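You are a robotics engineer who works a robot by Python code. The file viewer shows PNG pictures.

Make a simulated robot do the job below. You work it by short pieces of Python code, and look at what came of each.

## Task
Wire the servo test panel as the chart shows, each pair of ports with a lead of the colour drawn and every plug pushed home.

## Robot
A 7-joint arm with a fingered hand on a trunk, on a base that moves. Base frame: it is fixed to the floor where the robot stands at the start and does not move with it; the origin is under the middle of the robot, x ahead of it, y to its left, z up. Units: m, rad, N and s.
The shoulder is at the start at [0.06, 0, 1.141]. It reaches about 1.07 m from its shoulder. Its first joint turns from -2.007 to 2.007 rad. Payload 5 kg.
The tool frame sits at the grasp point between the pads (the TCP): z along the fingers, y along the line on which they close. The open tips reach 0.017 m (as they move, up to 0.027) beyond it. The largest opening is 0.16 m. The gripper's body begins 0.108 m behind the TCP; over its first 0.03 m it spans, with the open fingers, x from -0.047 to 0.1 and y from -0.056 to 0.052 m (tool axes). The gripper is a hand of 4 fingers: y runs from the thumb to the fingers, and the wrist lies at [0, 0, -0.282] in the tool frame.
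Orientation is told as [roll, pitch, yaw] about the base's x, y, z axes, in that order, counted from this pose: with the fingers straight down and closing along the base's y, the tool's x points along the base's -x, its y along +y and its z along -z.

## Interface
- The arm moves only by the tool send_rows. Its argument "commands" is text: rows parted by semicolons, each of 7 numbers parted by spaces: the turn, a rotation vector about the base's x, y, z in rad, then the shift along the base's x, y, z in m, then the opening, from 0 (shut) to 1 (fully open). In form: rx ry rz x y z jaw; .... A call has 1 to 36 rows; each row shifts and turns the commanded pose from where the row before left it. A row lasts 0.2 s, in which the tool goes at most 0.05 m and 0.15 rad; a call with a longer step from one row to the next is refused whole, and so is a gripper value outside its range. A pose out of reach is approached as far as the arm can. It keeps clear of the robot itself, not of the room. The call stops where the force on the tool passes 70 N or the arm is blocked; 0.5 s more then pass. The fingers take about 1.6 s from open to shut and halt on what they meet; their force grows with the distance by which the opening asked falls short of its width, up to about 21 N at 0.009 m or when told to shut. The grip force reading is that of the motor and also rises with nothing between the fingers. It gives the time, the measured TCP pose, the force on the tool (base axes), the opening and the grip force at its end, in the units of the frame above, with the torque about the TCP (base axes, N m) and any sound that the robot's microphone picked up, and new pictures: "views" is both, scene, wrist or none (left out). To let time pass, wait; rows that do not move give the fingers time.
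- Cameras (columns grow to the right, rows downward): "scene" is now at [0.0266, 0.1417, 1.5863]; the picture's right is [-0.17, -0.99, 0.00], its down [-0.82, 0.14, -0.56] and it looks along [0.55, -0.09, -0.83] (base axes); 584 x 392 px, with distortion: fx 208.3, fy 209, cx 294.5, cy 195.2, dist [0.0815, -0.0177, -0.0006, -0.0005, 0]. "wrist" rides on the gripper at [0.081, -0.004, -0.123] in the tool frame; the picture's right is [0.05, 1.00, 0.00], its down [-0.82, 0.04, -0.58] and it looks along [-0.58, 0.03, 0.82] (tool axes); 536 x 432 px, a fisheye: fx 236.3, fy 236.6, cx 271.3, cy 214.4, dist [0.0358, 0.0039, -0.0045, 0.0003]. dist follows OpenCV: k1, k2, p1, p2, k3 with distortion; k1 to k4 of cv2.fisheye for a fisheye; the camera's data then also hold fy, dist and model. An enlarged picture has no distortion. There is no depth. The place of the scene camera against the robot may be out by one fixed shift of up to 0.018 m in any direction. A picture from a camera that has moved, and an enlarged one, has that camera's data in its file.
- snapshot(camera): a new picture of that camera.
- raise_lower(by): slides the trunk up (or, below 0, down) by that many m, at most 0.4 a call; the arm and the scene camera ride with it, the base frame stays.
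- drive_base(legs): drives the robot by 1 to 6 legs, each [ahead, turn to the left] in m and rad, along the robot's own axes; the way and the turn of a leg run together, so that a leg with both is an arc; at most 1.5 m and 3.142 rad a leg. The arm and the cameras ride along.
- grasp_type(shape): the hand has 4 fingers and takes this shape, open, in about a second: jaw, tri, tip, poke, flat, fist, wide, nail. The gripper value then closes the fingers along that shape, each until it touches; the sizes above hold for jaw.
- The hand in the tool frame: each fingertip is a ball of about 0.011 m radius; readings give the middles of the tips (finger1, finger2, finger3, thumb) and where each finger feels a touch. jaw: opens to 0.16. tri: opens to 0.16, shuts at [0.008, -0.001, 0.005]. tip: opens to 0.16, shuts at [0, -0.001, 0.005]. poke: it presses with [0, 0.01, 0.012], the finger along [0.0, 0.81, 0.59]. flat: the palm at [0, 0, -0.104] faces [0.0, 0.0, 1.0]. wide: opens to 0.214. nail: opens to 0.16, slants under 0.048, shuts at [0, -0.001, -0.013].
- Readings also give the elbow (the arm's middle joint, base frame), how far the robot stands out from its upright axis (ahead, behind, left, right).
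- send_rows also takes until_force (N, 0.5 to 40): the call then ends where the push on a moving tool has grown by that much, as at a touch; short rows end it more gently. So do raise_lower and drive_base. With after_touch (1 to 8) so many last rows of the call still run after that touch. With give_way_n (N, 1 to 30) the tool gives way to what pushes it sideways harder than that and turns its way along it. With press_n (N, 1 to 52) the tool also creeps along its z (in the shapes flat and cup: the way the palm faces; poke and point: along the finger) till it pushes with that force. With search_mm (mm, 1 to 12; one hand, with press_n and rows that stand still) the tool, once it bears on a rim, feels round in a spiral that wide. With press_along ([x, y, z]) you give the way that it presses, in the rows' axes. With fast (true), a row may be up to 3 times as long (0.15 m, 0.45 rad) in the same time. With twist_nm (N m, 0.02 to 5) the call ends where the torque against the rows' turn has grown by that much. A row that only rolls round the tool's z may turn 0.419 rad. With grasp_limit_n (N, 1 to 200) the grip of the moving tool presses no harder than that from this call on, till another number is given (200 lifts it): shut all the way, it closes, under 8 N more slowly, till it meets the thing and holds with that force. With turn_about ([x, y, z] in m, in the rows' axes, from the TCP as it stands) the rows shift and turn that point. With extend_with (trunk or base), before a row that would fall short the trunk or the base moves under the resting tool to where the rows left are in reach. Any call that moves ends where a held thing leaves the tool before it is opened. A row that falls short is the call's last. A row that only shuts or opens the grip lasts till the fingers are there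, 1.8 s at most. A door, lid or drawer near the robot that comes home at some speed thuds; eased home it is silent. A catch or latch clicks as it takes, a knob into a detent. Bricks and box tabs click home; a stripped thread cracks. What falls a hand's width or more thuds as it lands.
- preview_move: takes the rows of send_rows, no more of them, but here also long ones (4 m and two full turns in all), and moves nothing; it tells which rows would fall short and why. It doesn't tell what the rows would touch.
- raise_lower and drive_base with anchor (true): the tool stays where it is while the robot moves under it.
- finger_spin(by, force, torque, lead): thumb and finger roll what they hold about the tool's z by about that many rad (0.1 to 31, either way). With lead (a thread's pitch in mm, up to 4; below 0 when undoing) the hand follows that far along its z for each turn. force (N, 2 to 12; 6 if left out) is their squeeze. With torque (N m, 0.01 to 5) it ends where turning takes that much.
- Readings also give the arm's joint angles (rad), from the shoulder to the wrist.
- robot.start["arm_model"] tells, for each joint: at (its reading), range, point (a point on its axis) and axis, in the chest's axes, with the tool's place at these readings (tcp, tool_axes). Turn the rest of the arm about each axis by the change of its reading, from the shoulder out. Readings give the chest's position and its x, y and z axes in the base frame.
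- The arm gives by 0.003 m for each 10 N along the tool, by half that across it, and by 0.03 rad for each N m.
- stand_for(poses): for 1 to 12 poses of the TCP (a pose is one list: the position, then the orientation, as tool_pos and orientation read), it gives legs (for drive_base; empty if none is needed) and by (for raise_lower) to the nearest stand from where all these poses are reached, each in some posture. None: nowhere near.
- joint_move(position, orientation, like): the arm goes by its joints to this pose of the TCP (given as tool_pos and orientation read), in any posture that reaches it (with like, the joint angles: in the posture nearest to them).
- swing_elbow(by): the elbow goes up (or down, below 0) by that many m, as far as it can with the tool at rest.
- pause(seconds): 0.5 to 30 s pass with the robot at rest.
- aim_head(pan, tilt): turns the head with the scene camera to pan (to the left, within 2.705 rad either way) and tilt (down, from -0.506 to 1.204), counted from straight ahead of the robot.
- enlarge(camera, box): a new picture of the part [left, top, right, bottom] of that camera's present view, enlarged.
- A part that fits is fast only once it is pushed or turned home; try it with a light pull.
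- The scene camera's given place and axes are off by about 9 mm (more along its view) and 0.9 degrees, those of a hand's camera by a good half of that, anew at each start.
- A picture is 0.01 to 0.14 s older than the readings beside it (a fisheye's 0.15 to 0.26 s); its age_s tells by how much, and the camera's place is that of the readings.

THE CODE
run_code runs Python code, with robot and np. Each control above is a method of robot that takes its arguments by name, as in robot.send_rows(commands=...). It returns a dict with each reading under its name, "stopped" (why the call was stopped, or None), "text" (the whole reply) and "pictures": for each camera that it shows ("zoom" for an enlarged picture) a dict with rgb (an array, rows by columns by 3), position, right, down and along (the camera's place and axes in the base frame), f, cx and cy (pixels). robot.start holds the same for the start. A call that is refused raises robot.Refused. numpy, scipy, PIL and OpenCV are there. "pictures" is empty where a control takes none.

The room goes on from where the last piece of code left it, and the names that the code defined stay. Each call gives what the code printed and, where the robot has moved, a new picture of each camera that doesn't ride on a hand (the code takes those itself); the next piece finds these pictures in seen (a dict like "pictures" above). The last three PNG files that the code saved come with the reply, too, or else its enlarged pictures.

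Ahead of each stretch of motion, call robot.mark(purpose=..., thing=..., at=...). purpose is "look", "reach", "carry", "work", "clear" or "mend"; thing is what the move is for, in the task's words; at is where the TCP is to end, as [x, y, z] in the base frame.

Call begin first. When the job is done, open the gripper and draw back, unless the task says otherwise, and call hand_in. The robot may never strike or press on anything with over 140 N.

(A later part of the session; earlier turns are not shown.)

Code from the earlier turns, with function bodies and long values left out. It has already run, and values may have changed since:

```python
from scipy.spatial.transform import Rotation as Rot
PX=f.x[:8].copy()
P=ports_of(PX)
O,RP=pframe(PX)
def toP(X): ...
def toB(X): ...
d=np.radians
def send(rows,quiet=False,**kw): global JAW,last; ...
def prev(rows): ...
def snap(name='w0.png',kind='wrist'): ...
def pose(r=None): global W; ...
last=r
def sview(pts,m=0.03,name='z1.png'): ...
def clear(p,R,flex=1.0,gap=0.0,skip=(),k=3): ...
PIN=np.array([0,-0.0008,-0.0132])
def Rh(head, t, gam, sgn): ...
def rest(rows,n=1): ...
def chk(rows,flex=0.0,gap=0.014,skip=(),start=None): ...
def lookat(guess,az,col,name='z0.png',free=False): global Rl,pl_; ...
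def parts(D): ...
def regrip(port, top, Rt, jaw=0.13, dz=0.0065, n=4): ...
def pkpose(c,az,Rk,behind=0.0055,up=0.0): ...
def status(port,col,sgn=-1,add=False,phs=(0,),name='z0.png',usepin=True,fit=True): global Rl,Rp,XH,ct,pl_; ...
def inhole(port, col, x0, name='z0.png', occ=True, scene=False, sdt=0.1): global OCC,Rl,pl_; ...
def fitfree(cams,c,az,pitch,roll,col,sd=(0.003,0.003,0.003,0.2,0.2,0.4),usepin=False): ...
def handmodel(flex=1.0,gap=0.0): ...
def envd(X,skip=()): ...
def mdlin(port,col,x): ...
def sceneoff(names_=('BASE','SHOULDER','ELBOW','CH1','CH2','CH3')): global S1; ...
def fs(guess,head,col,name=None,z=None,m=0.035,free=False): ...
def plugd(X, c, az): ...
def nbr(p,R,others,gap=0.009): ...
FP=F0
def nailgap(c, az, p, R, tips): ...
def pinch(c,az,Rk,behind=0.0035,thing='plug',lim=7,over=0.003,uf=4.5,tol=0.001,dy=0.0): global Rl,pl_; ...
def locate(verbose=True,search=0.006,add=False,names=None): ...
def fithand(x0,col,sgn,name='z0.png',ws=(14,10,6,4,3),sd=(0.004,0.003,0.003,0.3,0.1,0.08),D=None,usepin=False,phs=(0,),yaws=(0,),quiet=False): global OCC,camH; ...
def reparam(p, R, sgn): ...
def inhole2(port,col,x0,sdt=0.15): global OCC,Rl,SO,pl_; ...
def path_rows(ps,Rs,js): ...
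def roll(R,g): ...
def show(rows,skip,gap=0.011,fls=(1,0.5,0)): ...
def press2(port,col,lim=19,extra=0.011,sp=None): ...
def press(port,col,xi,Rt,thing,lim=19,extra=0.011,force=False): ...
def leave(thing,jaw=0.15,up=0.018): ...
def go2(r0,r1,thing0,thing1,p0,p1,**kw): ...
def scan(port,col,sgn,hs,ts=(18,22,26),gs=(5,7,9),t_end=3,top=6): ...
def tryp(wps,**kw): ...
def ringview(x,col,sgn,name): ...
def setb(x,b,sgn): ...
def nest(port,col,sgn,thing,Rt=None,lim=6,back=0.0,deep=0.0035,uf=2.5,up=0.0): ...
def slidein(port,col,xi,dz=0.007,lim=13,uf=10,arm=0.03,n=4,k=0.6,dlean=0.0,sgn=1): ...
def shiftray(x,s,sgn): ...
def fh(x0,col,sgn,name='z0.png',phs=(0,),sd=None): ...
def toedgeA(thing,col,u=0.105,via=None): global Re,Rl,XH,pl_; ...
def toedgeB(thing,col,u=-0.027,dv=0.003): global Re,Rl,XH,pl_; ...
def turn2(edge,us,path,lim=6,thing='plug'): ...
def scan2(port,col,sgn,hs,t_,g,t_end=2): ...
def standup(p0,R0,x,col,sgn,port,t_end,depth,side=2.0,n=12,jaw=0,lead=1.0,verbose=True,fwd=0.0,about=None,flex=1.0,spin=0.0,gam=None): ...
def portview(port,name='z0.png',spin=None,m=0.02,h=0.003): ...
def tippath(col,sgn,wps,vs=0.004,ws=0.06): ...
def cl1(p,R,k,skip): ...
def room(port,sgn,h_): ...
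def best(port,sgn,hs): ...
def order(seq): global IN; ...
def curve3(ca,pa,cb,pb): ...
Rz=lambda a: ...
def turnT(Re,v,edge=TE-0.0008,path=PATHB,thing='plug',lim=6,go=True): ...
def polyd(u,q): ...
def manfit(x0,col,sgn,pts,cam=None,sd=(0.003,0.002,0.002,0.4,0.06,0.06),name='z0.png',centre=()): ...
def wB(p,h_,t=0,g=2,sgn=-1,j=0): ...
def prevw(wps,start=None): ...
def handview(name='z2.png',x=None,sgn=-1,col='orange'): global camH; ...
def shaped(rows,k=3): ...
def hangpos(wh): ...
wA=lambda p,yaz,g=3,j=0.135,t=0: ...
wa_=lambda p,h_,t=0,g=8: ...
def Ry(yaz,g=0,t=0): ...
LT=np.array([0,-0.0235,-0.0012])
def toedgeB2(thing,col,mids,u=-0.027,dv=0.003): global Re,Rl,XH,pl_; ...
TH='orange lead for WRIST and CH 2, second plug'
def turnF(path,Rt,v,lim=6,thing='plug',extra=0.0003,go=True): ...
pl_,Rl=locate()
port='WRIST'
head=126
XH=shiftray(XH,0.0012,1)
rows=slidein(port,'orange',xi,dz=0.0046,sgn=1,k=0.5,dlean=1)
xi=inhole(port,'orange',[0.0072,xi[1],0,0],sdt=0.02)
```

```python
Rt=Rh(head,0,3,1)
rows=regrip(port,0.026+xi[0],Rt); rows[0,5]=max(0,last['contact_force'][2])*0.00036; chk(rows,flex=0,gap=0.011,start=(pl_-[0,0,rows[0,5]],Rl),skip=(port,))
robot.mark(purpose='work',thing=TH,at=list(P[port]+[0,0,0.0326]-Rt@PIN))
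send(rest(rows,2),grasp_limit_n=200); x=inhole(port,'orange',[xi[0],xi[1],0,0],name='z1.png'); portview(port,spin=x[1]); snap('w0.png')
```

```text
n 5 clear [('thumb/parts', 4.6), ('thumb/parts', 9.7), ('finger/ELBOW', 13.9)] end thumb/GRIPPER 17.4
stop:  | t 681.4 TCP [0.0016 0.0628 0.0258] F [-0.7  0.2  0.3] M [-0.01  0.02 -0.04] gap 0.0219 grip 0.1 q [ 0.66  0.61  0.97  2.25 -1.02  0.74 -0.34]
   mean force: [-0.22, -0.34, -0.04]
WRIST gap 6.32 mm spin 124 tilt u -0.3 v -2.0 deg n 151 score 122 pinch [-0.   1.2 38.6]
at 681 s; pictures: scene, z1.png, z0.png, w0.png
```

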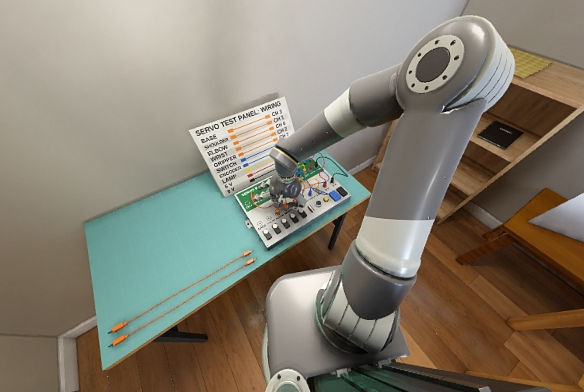

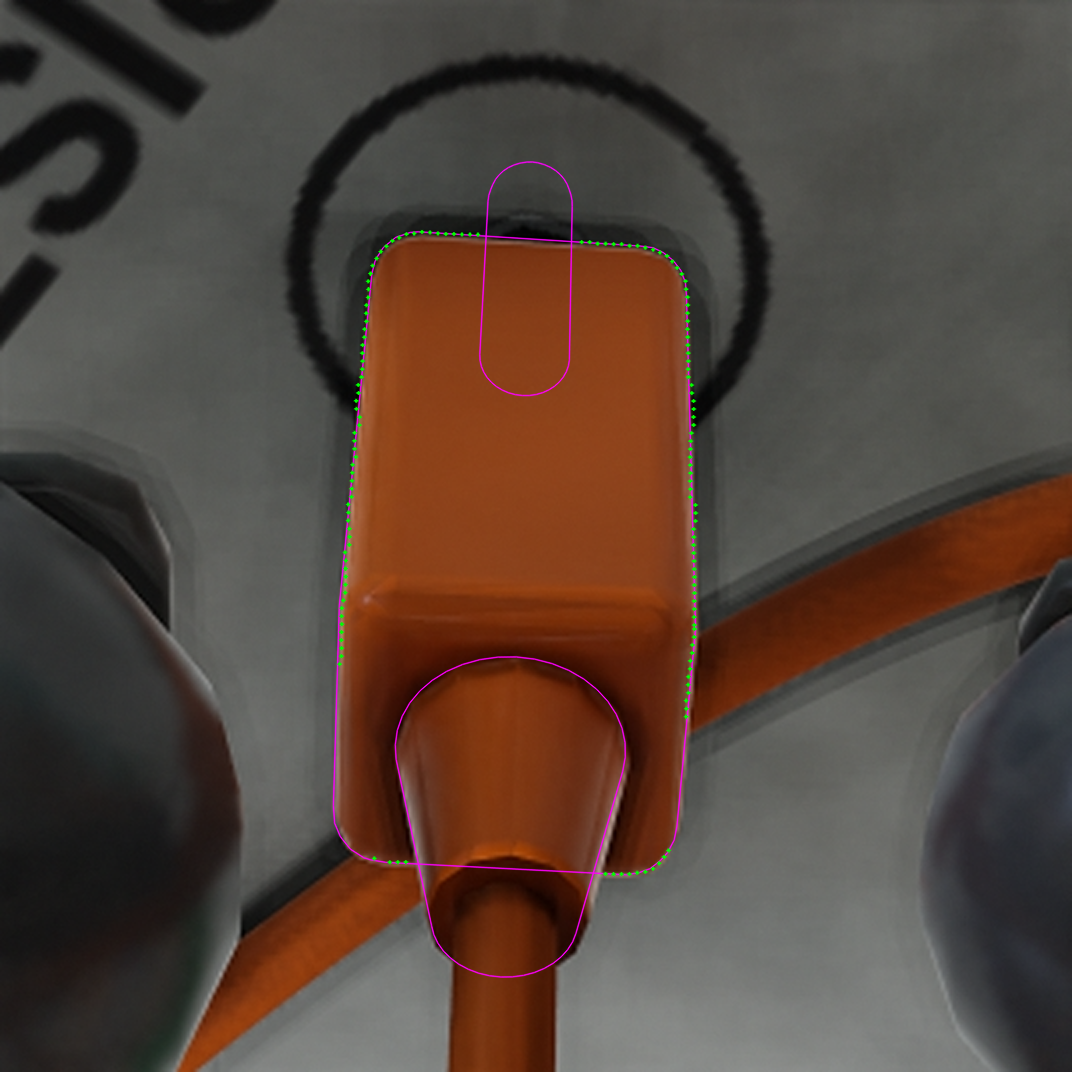

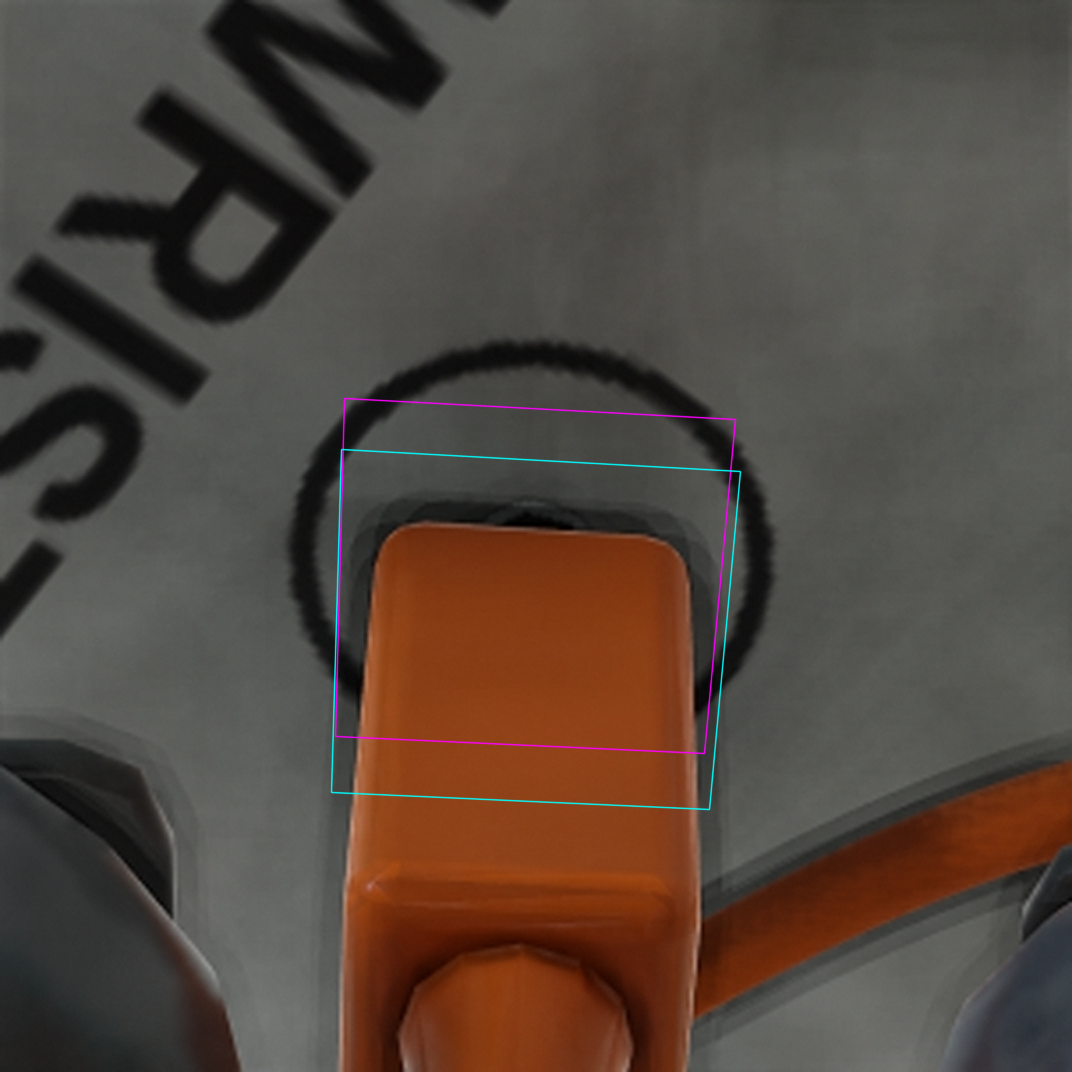

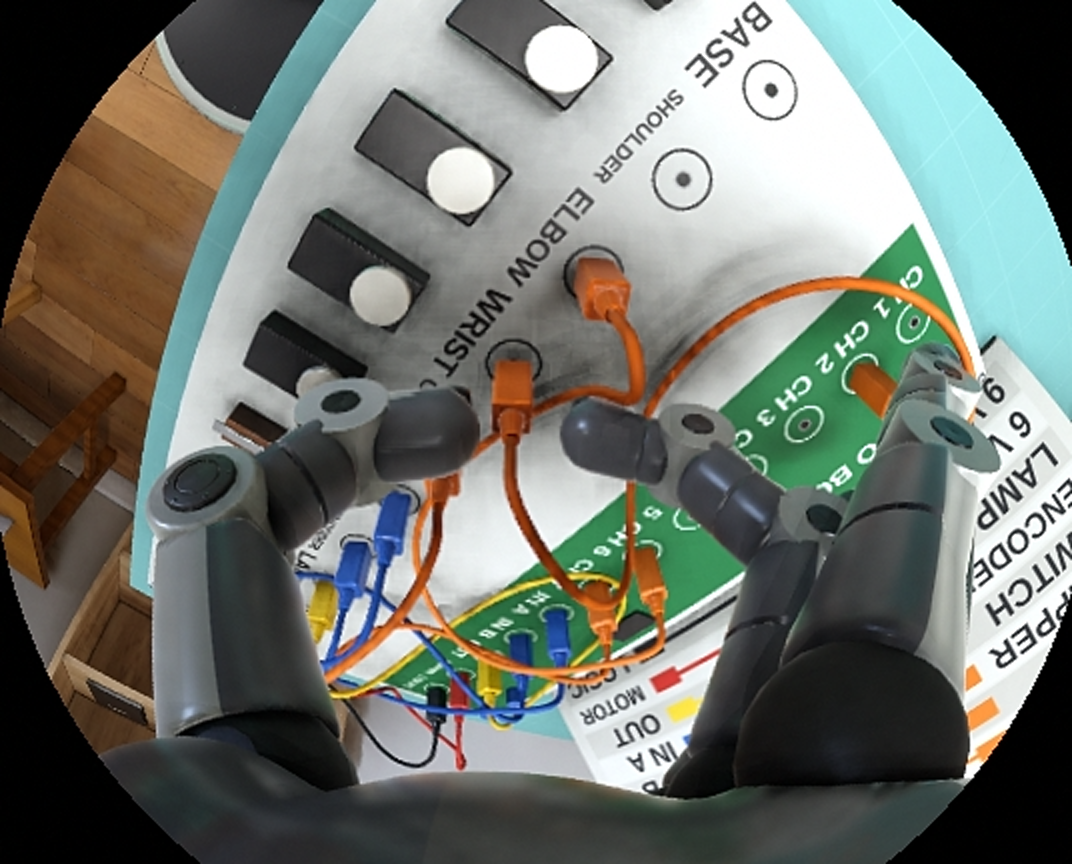

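```python
press2(port,'orange',19,0.011,sp=x[1]); snap('w0.png')
SO=sceneoff(('BASE','SHOULDER','CH3','CH1')); sview([toB([0.2,0.0,0]),toB([-0.13,0.0,0]),toB([0.2,0.4,-0.036]),toB([-0.13,0.4,-0.036])],0.01,'z1.png')
```

```text
stop: stopped in row 10: the force on the tool changed by as much as was ask | t 684.8 TCP [0.0018 0.0618 0.0193] F [-0.1  1.5  5.1] M [-0.01  0.02 -0.01] gap 0.0055 grip 5.1 q [ 0.64  0.62  0.95  2.25 -1.03  0.73 -0.33]
   touch: [-, [0.0005, 0.0038, -0.0055], -, [0.0005, -0.0079, -0.006]] | heard: snap
WRIST gap 0.81 mm spin 127 tilt u -0.5 v -0.2 deg n 133 score 109 pinch [ 0.2 -0.2 32.3]
['6V', 'MOTOR', '9V', 'LOGIC', 'OUT', 'LAMP', 'INB', 'SWITCH', 'INA', 'ENCODER', 'CH7', 'GRIPPER', 'CH6', 'ELBOW', 'CH2', 'WRIST']
scene off [-0.7  0.2  0. ] 3
at 685 s; pictures: scene, z0.png, w0.png, z1.png
```

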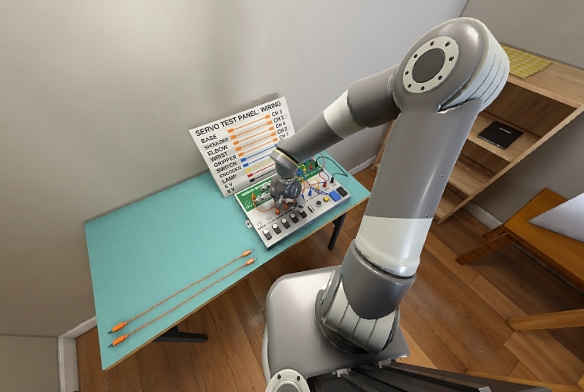

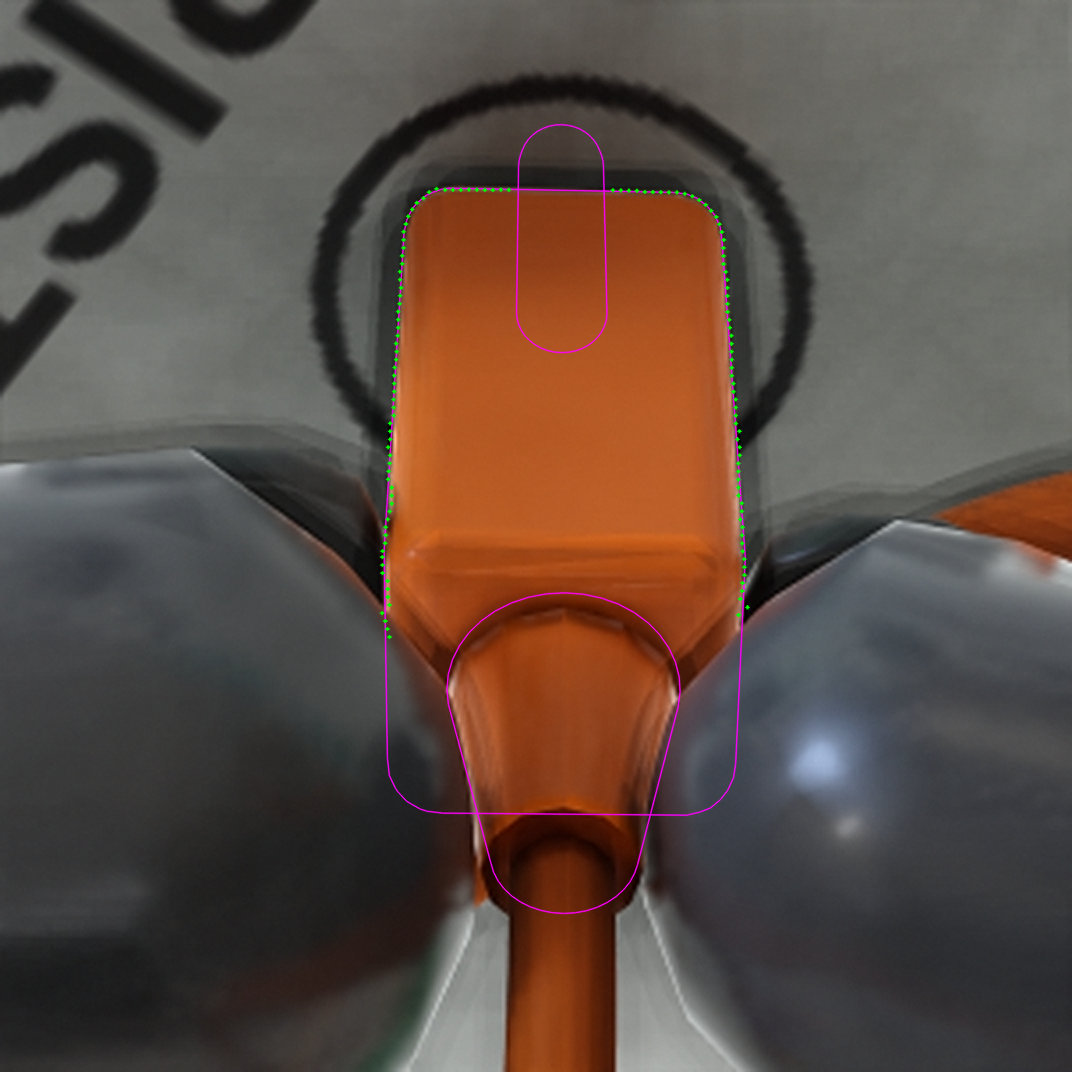

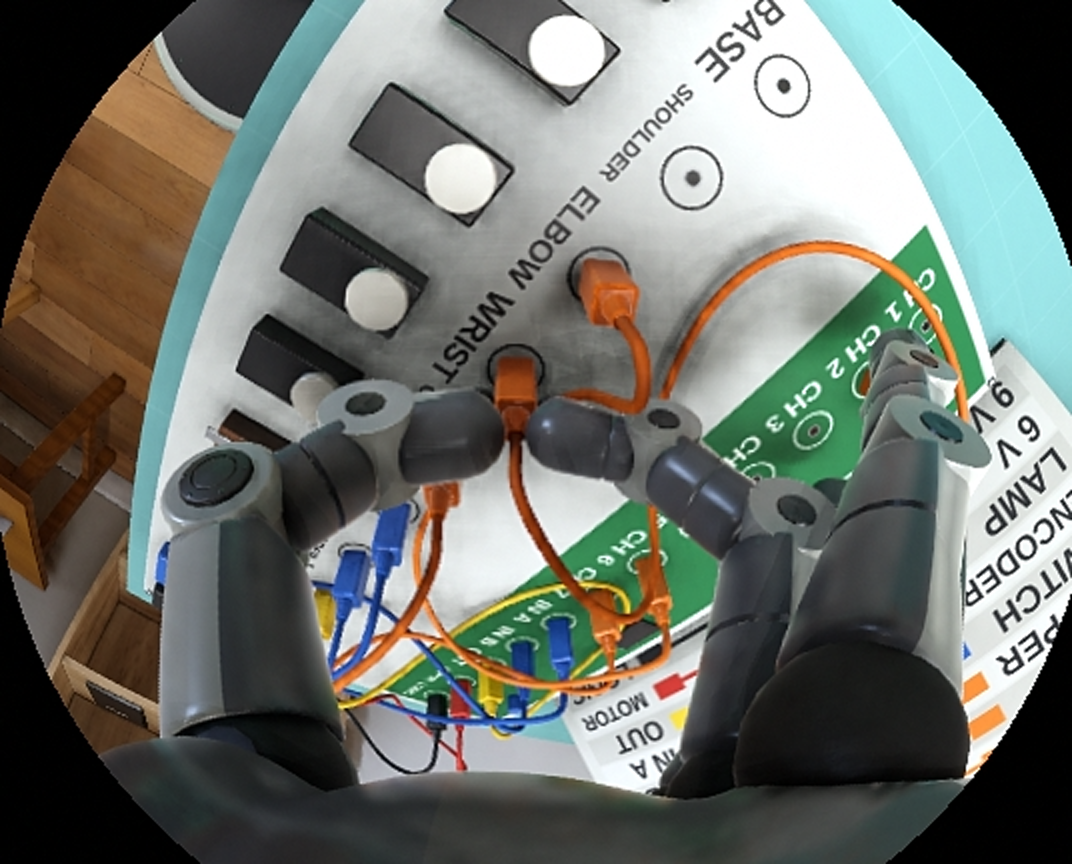

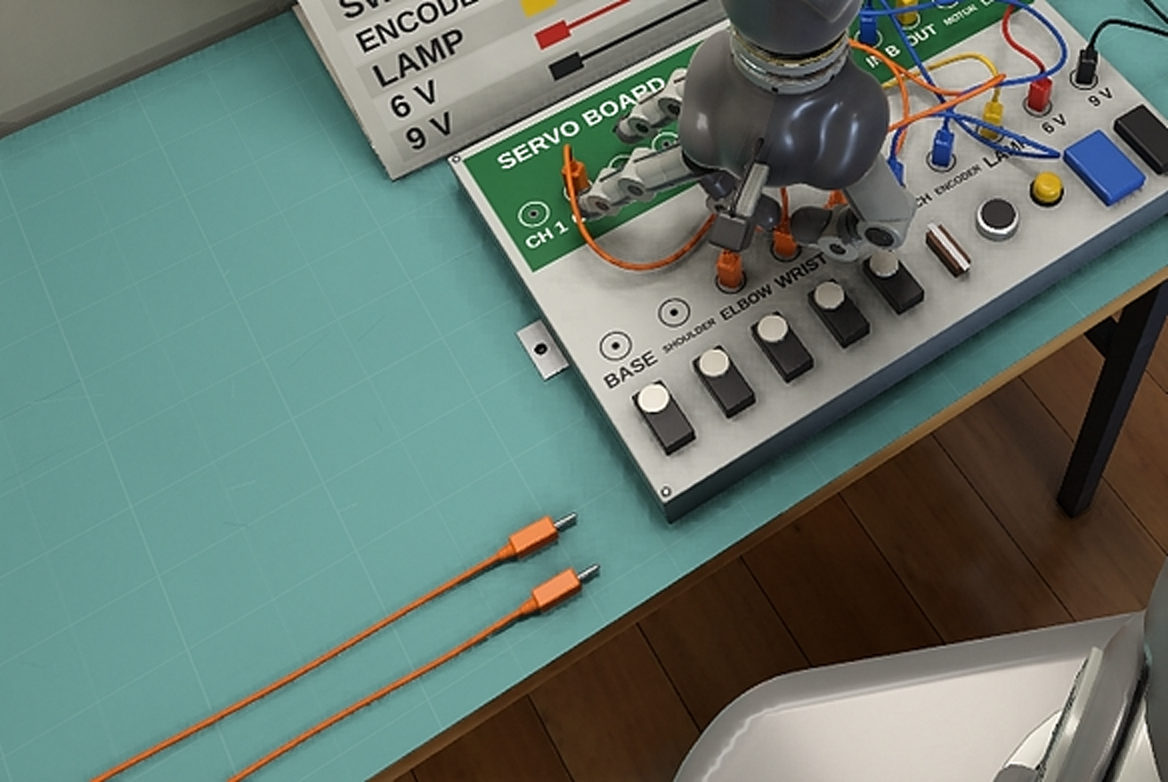

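```python
print(LT)
cB,azB=fs(toB([-0.0666,0.2796,-0.03]),-93,'orange',name='z0.png',m=0.025); cC,azC=fs(toB([-0.1016,0.2828,-0.03]),-92,'orange',name='z1.png',m=0.025)
```

```text
[ 0.     -0.0235 -0.0012]
orange at [-66.6 279.6 -30. ] heading -93.4 pitch -0.0 roll -0.0 n 73 score 70
orange at [-101.6  282.8  -30. ] heading -91.9 pitch 0.0 roll -0.0 n 74 score 69
at 685 s; pictures: z0.png, z1.png
```

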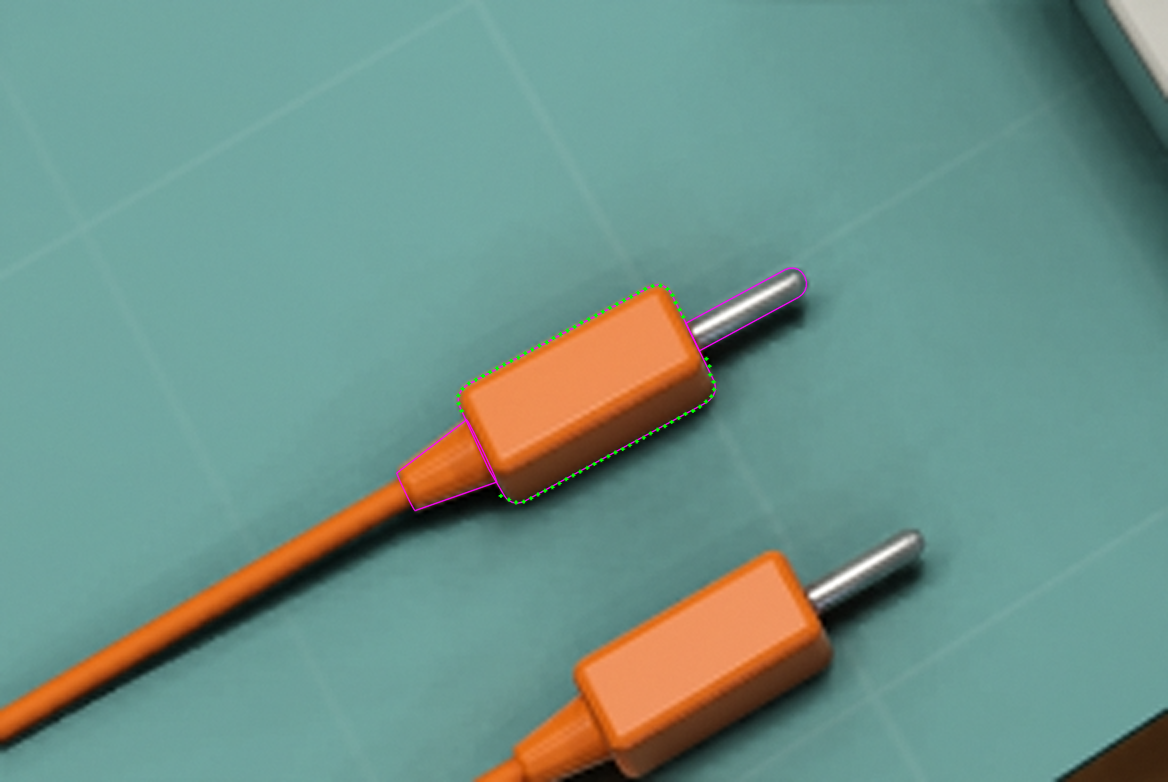

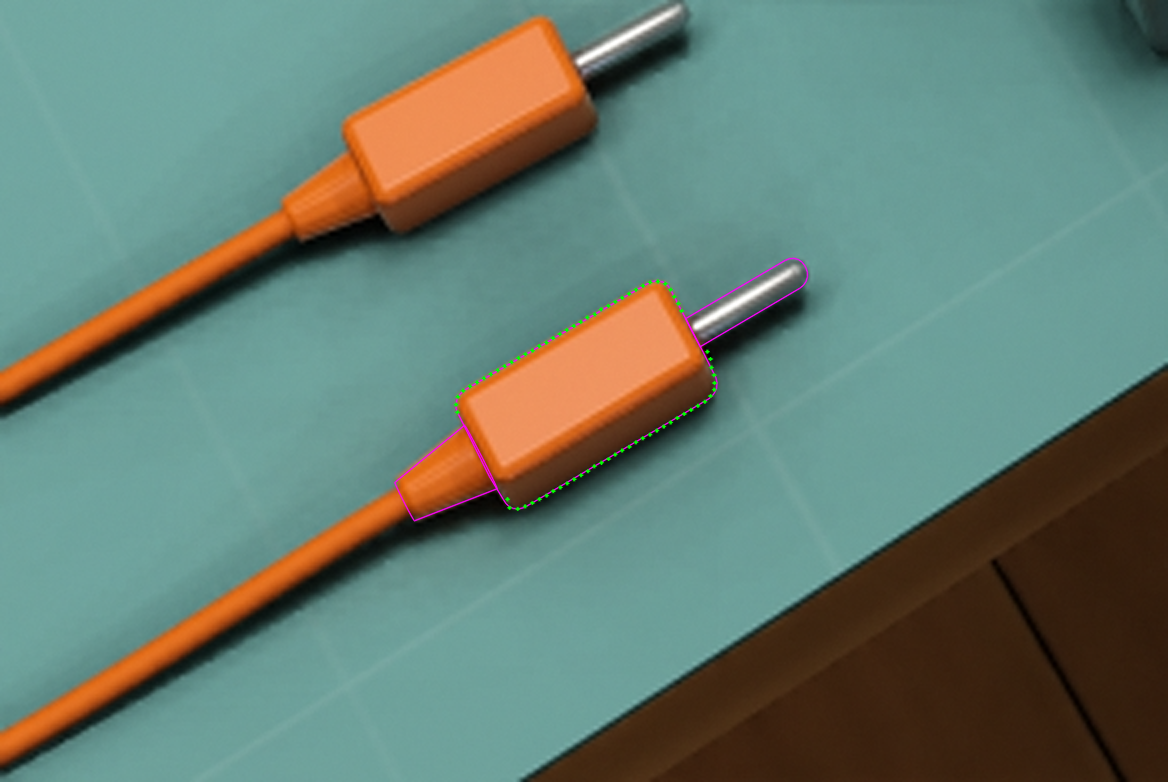

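```python
print(FP['orC'],toP(cC),azC, FP['orB'])
print(last['fingertips'])
for g in (0,-2,-4,-6):
  for up in (0.005,0.0065,0.008):
    for sh in (0.002,0.0035):
        R=Rh(-93,0,g,-1); p=pkpose(cB,azB,R,0.005,up)+RP@[sh,0,0]
        lip=toP(p+R@np.array([0,-0.0131,-0.0012]))
        print(g,up,sh,nbr(p,R,['orC','orB'],gap=0.011),[(a,float(b)) for a,b in clear(p,R,0,0.011,k=1)],'lip',(lip*1000).round(1))
```

```text
(array([0.44851449, 0.07341574, 0.82700944]), np.float64(-1.3380913770707392)) [-0.1016234   0.28284912 -0.03      ] -1.3371764183172377 (array([0.48316058, 0.07956911, 0.82700944]), np.float64(-1.3626695578136316))
[[0.0299, 0.1168, -0.0065], [0.0, 0.012, -0.0123], [-0.029, 0.1159, -0.0075], [-0.0002, -0.0166, -0.0143]]
0 0.005 0.002 {'orC': [-3.4, 4.5, 10.3], 'orB': [4.6, 10.7, 17.2]} [('nail/table', 3.1)] lip [-76.6 285.2 -31.5]
0 0.005 0.0035 {'orC': [-2.8, 4.7, 9.8], 'orB': [3.2, 9.8, 16.3]} [('nail/table', 3.1)] lip [-75.1 285.2 -31.5]
0 0.0065 0.002 {'orC': [-1.9, 5.8, 11.4], 'orB': [5.0, 11.3, 17.7]} [('nail/table', 4.6)] lip [-76.6 285.2 -30. ]
0 0.0065 0.0035 {'orC': [-1.5, 6.0, 11.2], 'orB': [3.8, 10.5, 16.8]} [('nail/table', 4.6)] lip [-75.1 285.2 -30. ]
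0 0.008 0.002 {'orC': [-0.5, 6.9, 12.3], 'orB': [5.5, 11.9, 18.2]} [('nail/table', 6.1)] lip [-76.6 285.2 -28.5]
0 0.008 0.0035 {'orC': [-0.1, 7.2, 12.5], 'orB': [4.5, 11.3, 17.5]} [('nail/table', 6.1)] lip [-75.1 285.2 -28.5]
-2 0.005 0.002 {'orC': [-2.4, 5.5, 11.1], 'orB': [4.5, 10.4, 16.9]} [('nail/table', 2.4)] lip [-77.  285.3 -31.1]
-2 0.005 0.0035 {'orC': [-1.9, 5.8, 11.1], 'orB': [3.4, 10.1, 16.5]} [('nail/table', 2.4)] lip [-75.5 285.3 -31.1]
-2 0.0065 0.002 {'orC': [-0.9, 6.6, 12.0], 'orB': [4.8, 11.0, 17.4]} [('nail/table', 3.9)] lip [-77.  285.3 -29.6]
-2 0.0065 0.0035 {'orC': [-0.5, 7.0, 12.5], 'orB': [4.1, 10.9, 17.2]} [('nail/table', 3.9)] lip [-75.5 285.3 -29.6]
-2 0.008 0.002 {'orC': [0.5, 7.7, 13.0], 'orB': [5.2, 11.6, 17.9]} [('nail/table', 5.4)] lip [-77.  285.3 -28.1]
-2 0.008 0.0035 {'orC': [0.9, 8.3, 13.5], 'orB': [4.9, 11.7, 17.9]} [('nail/table', 5.4)] lip [-75.5 285.3 -28.1]
-4 0.005 0.002 {'orC': [-1.4, 6.3, 11.8], 'orB': [4.3, 10.1, 16.7]} [('outer+1/table', -1.4)] lip [-77.4 285.3 -30.6]
-4 0.005 0.0035 {'orC': [-0.9, 6.8, 12.4], 'orB': [3.7, 10.5, 16.8]} [('outer+1/table', -1.4)] lip [-75.9 285.3 -30.6]
-4 0.0065 0.002 {'orC': [0.1, 7.4, 12.7], 'orB': [4.6, 10.6, 17.1]} [('outer+1/table', 0.1)] lip [-77.4 285.3 -29.1]
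-4 0.0065 0.0035 {'orC': [0.5, 8.0, 13.3], 'orB': [4.5, 11.3, 17.5]} [('outer+1/table', 0.1)] lip [-75.9 285.3 -29.1]
-4 0.008 0.002 {'orC': [1.5, 8.6, 13.7], 'orB': [5.0, 11.2, 17.6]} [('outer+1/table', 1.6)] lip [-77.4 285.3 -27.6]
-4 0.008 0.0035 {'orC': [1.9, 9.1, 14.2], 'orB': [5.3, 12.1, 18.2]} [('outer+1/table', 1.6)] lip [-75.9 285.3 -27.6]
-6 0.005 0.002 {'orC': [-0.4, 7.1, 12.4], 'orB': [4.1, 9.8, 16.5]} [('outer+1/table', -5.8)] lip [-77.7 285.3 -30.1]
-6 0.005 0.0035 {'orC': [0.1, 7.7, 13.0], 'orB': [4.0, 10.8, 17.1]} [('outer+1/table', -5.8)] lip [-76.2 285.3 -30.1]
-6 0.0065 0.002 {'orC': [1.1, 8.2, 13.4], 'orB': [4.3, 10.3, 16.9]} [('outer+1/table', -4.3)] lip [-77.7 285.3 -28.6]
-6 0.0065 0.0035 {'orC': [1.5, 8.8, 14.0], 'orB': [4.8, 11.6, 17.8]} [('outer+1/table', -4.3)] lip [-76.2 285.3 -28.6]
-6 0.008 0.002 {'orC': [2.5, 9.4, 14.4], 'orB': [4.7, 10.9, 17.3]} [('outer+1/table', -2.8)] lip [-77.7 285.3 -27.1]
-6 0.008 0.0035 {'orC': [2.9, 10.0, 15.0], 'orB': [5.7, 12.1, 18.4]} [('outer+1/table', -2.8)] lip [-76.2 285.3 -27.1]
at 685 s; pictures: none, as the robot has not moved
```

```python
TH0=TH; TH='orange lead for BASE and CH 3, first plug'
r0,p0,Rc=leave('',0.15)
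Rk=Rh(-93,0,-3,-1); pk=pkpose(cB,azB,Rk,0.005,0.018)+RP@[0.003,0,0]
r1=tryp([wA([-0.003,0.066,0.09],36),wA([-0.01,0.1,0.125],30),wA([-0.045,0.22,0.095],8,0),wA([-0.062,0.28,0.025],-3,-3),(pk,Rk,0.135)],start=(p0,Rc),jaw0=0.15,ws=0.135); chk(r1,flex=0,gap=0.012,start=(p0,Rc))
prevw([(pk-[0,0,0.011],Rk,0.135)])
```

```text
14 every row is in reach

n 14 clear [('outer+1/table', 13.8), ('outer+1/table', 25.8), ('finger/WRIST', 26.7)] end outer+1/table 13.8
every row is in reach
fingertips at the last pose, as now bent (base frame): [[0.593, 0.137, 0.826], [0.498, 0.086, 0.837], [0.606, 0.078, 0.827], [0.47, 0.08, 0.84]]
at 685 s; pictures: scene
```

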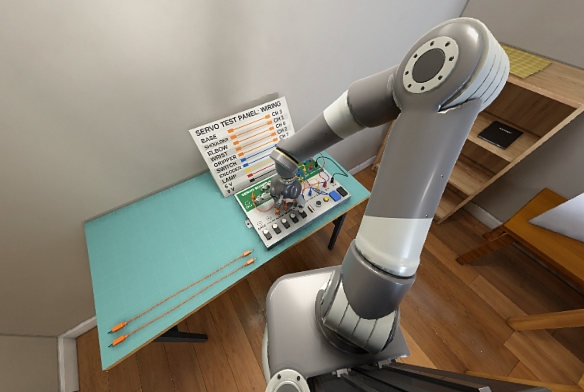

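```python
go2(r0,r1,TH0,TH,p0,pk)
cB,azB,_,_=lookat(cB,azB,'orange'); snap('w0.png'); print(last['fingertips'])
SO=sceneoff(('BASE','SHOULDER','CH3','CH1')); sview([toB([0.2,-0.05,0.05]),toB([-0.05,-0.05,0]),toB([0.2,0.22,0]),toB([-0.05,0.22,0])],0.01,'z1.png')
```

```text
stop:  | t 689.0 TCP [-0.0633  0.282  -0.0216] F [-0.1 -0.9 -0.6] M [ 0.02 -0.01 -0.02] gap 0.0228 grip 0.1 q [-0.11  0.6   0.74  2.32 -0.94  0.62  0.93]
   mean force: [0.24, -0.1, -0.03]
rings 3 shift [-0.4 -0.1 -0. ] rot [ 0.6  0.3 -1.3] rms 0.19
orange at [-66.8 279.7 -30. ] heading -93.8 pitch 0.0 roll -0.1 n 143 score 101
[[0.0298, 0.1248, -0.0148], [0.0003, 0.0219, -0.0118], [-0.0301, 0.1243, -0.0155], [0.0003, -0.0231, -0.0143]]
scene off [-0.8  0.3  0. ] 4
at 689 s; pictures: scene, z0.png, w0.png, z1.png
```

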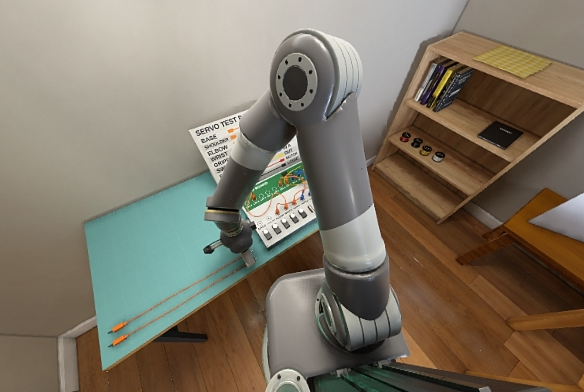

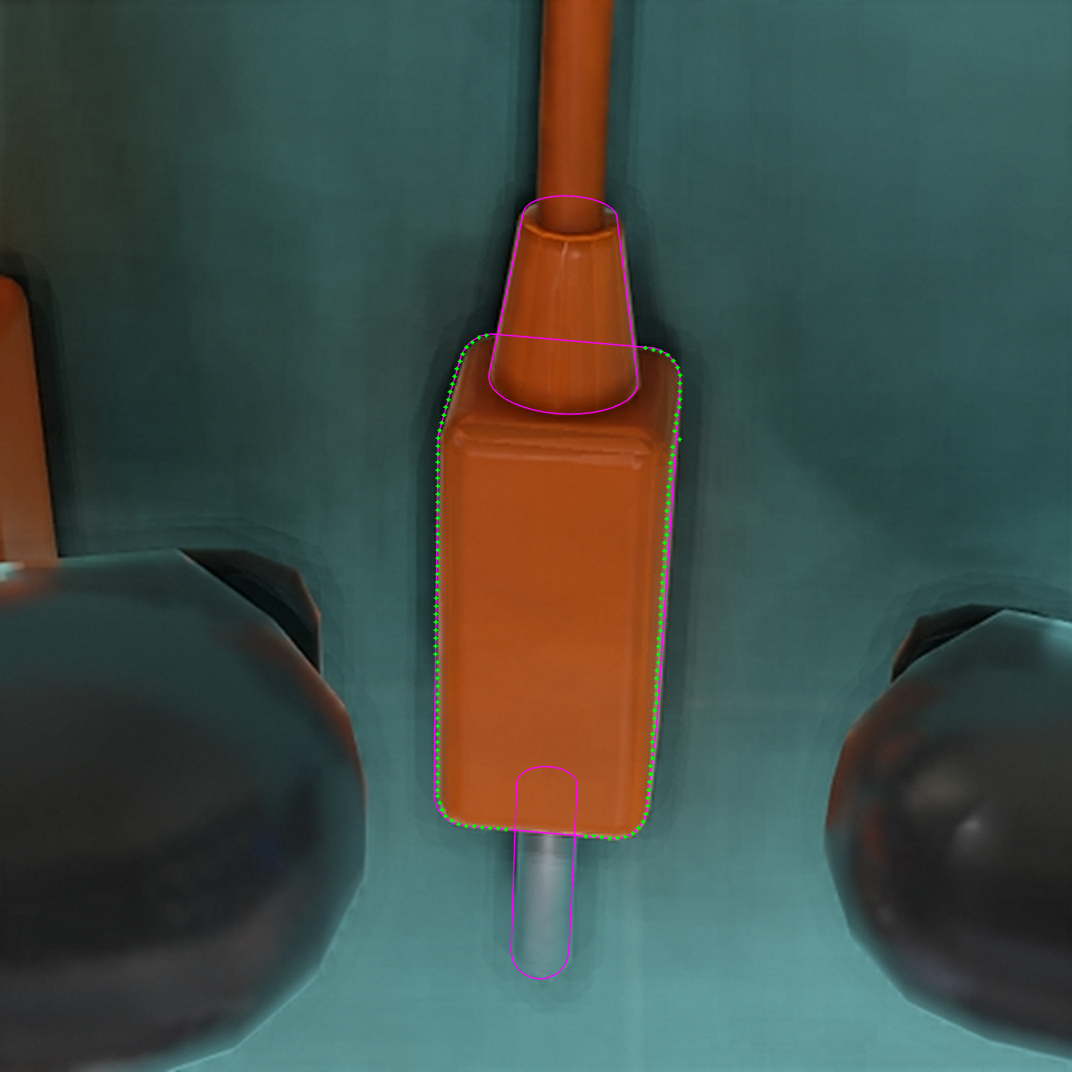

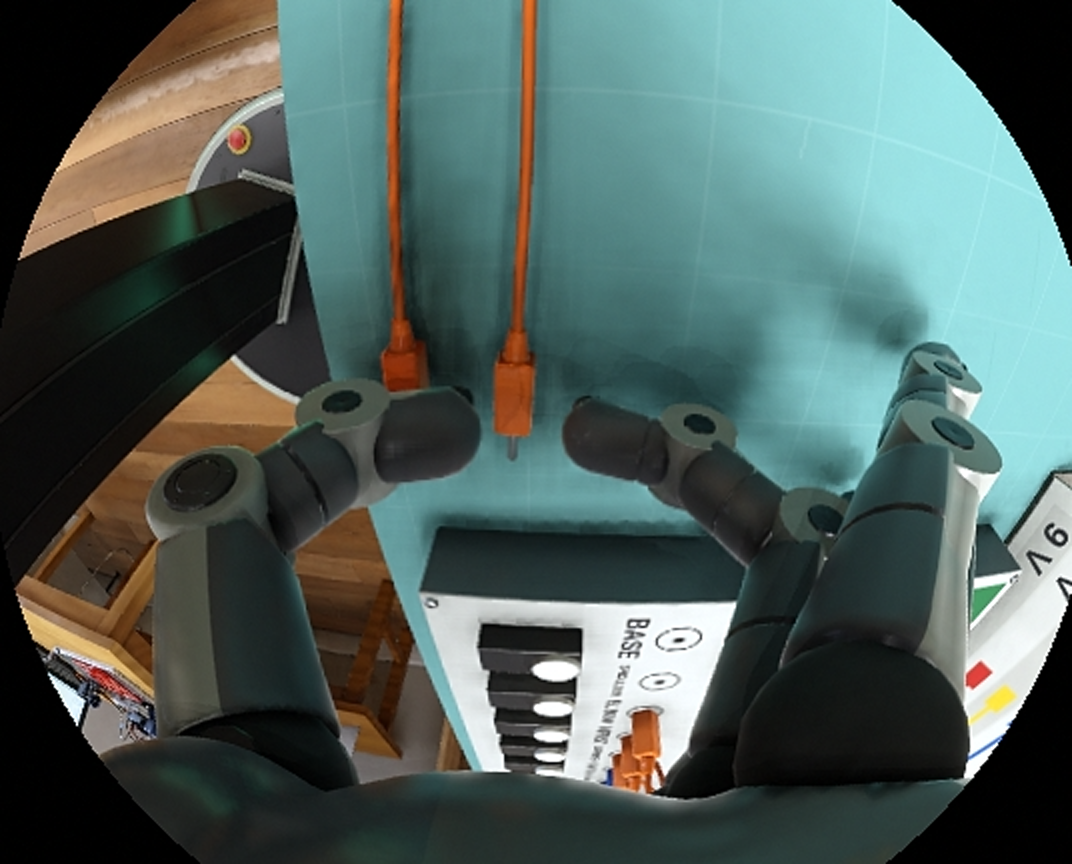

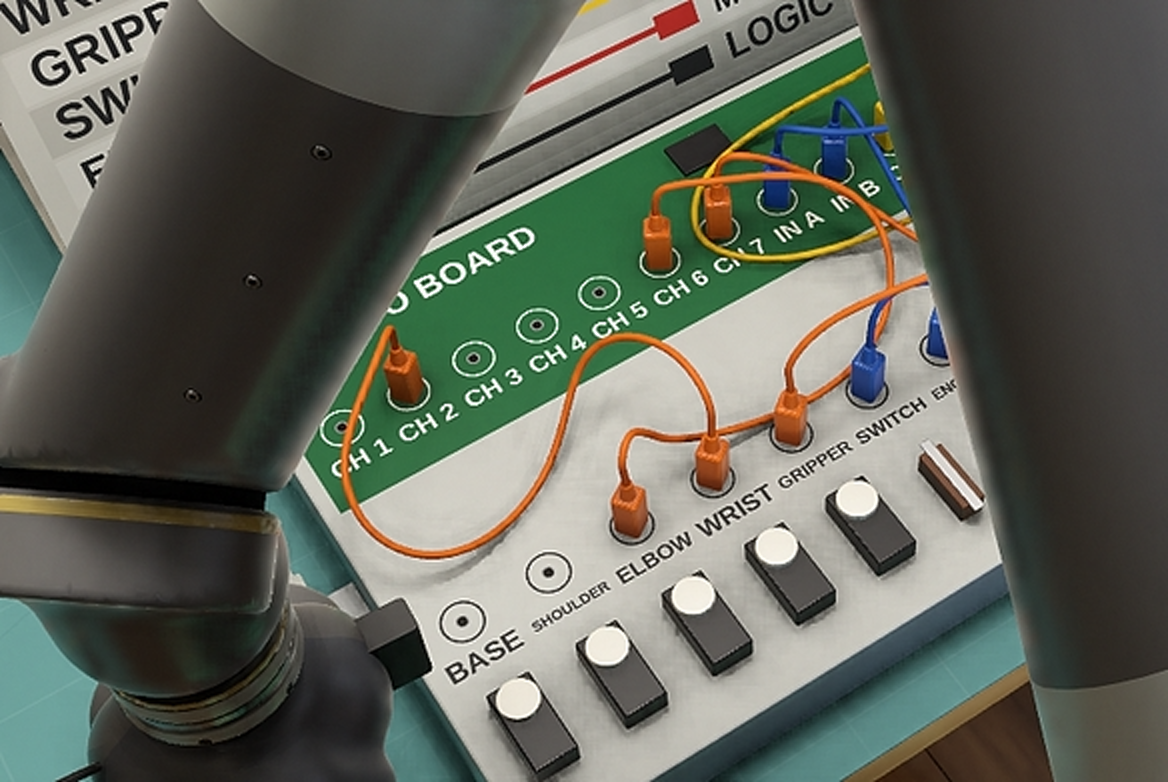

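```python
t=pkpose(cB,azB,Rk,0.005,0.0075)+RP@[0.0022,0,0]; dv=t-pl_; print(dv@RP)
U=lambda du,dv_=0,dw=0:np.r_[0,0,0,RP@[du,dv_,dw],0.135]
R2=Rh(-88,0,1,-1); rv=Rot.from_matrix(R2@Rk.T).as_rotvec()
rows=np.array([np.r_[0,0,0,dv/2,0.135]]*2+[U(0.004),U(0.006),U(0.008,0.0005),U(0.009,0.001),U(0.009,0.001),U(0.007,0.001),U(0.003),U(-0.005,0,0.001)])
rows[5:9,:3]=rv/4
chk(rows,flex=0,gap=0.011,start=(pl_,Rl))
robot.mark(purpose='work',thing=TH,at=list(pose()[0]+rows[:,3:6].sum(0)))
send(rest(rows,2),until_force=6)
pc,Rc=pose(); g=pc+Rc@PIN; g=toP(g); g=toB([g[0],g[1]-0.005,-0.03])
c,az,_,_=lookat(g,PX[3]+d(-85),'orange'); snap('w0.png')
```

```text
[-0.00066084  0.00261863 -0.00924839]
n 10 clear [('outer-1/table', 3.0), ('nail/table', 4.8), ('nail/table', 5.2)] end nail/table 6.9
stop:  | t 692.2 TCP [-0.0237  0.2906 -0.0283] F [-0.  -0.9  0.8] M [ 0.    0.01 -0.05] gap 0.0229 grip 0.0 q [-0.16  0.64  0.69  2.26 -1.04  0.6   0.94]
   mean force: [-0.11, 0.1, 0.57]
rings 3 shift [-1.1 -0.2  0.2] rot [-0.5  0.4 -1.3] rms 0.26
orange at [-25.8 281.5 -30. ] heading -86.0 pitch 0.0 roll -0.2 n 144 score 126
at 692 s; pictures: scene, z0.png, w0.png
```

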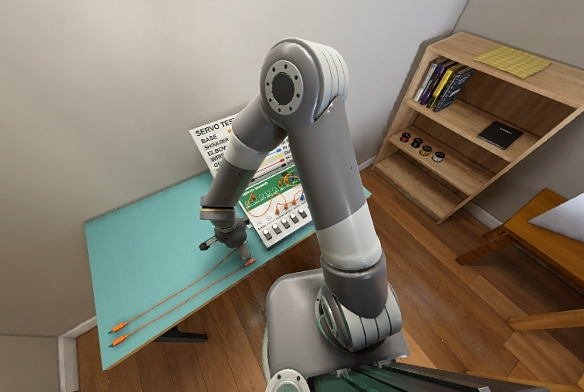

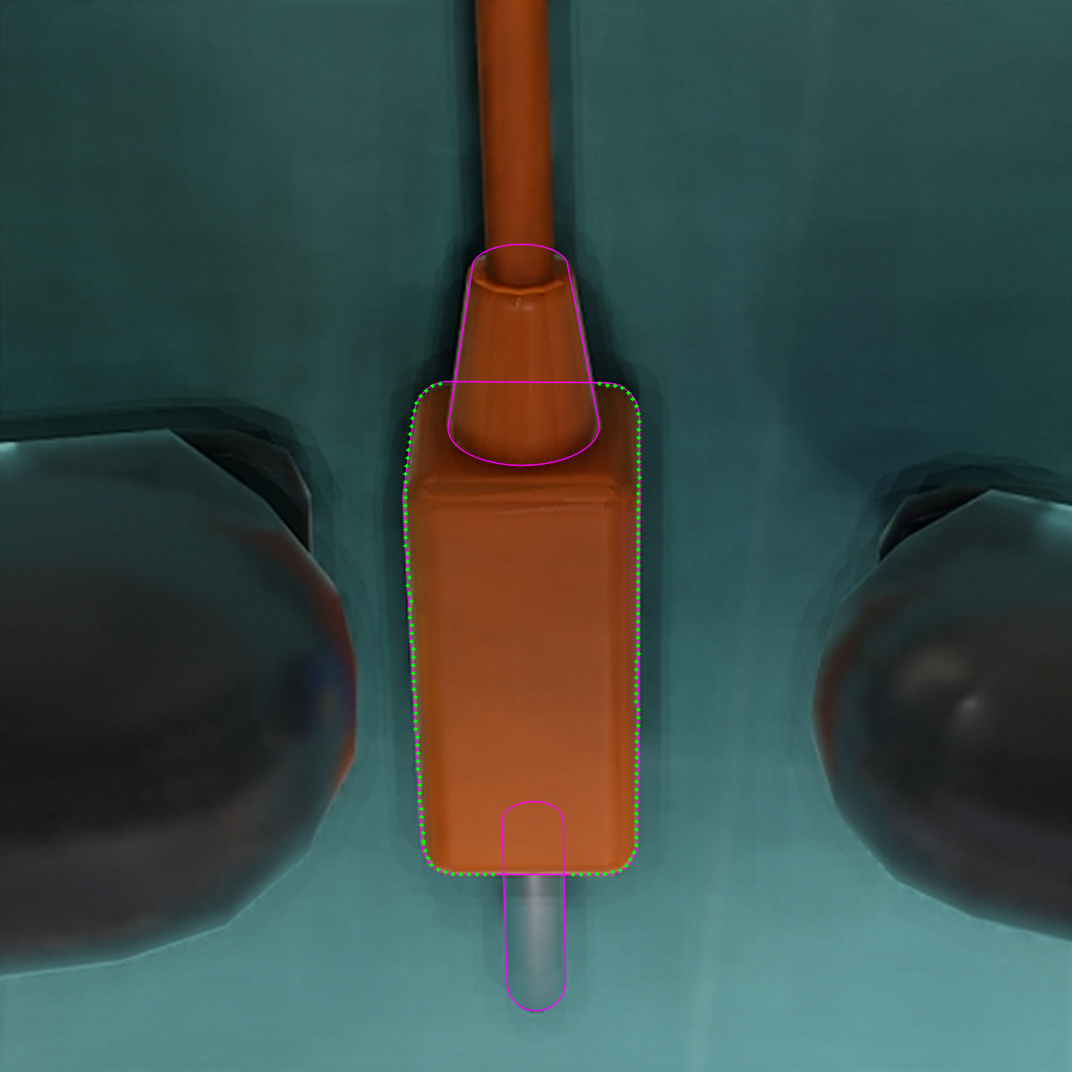

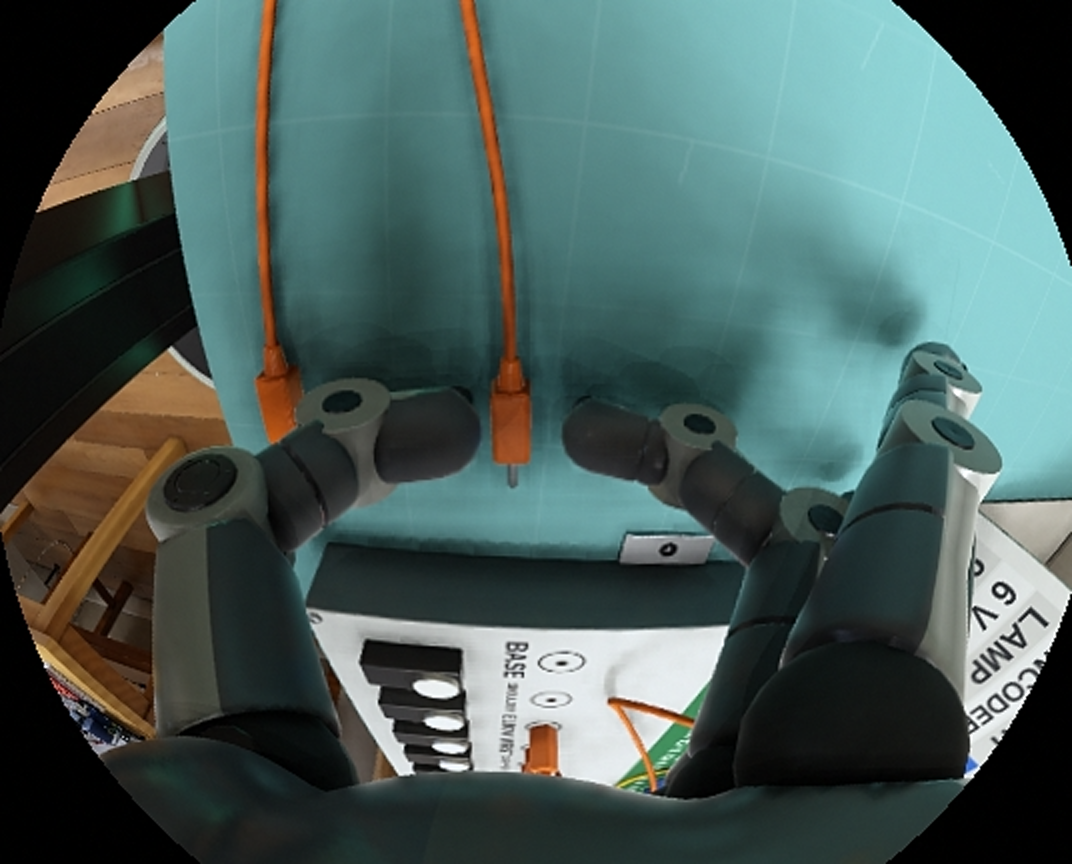

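```python
Rk=Rh(np.degrees(az-PX[3]),0,3,-1); p=pkpose(c,az,Rk,0.0042); print(nbr(p,Rk,['orC'],gap=0.011),clear(p,Rk,0,0.011))
ok=pinch(c,az,Rk,0.0042,TH)
if ok: XH=fithand([0.004,0,0.005,0,0,0],'orange',-1,yaws=(0,)); snap('w0.png')
```

```text
{'orC': [9.8, 14.7, 18.4]} [('nail/table', np.float64(-1.6)), ('thumb/table', np.float64(-0.1)), ('finger/table', np.float64(0.3))]
stop: stopped in row 6: the force on the tool changed by as much as was aske | t 694.1 TCP [-0.024   0.2845 -0.0374] F [ 0.5 -0.4  2.5] M [-0.02  0.09  0.  ] gap 0.0226 grip 0.0 q [-0.21  0.63  0.63  2.28 -1.1   0.53  1.  ]
   touch: [-, -, -, [0.0003, -0.0242, -0.0019]]
above the aim by 0.4 mm
stop:  | t 696.2 TCP [-0.0228  0.2857 -0.0376] F [ 2.4 -0.2  5.3] M [ 0.01 -0.64 -0.03] gap 0.0079 grip 6.8 q [-0.22  0.62  0.61  2.29 -1.12  0.5   1.04]
   touch: [[0.0298, 0.1069, 0.0077], [-0.0001, 0.0044, -0.0114], [-0.0302, 0.1072, 0.0069], [0.0004, -0.0079, -0.0132]]
in hand: behind 3.9 side -0.3 off 4.5 mm; pivot 1.9 yaw 0.7 roll -4.0 deg; n=104 score=87
at 696 s; pictures: scene, z0.png, w0.png
```

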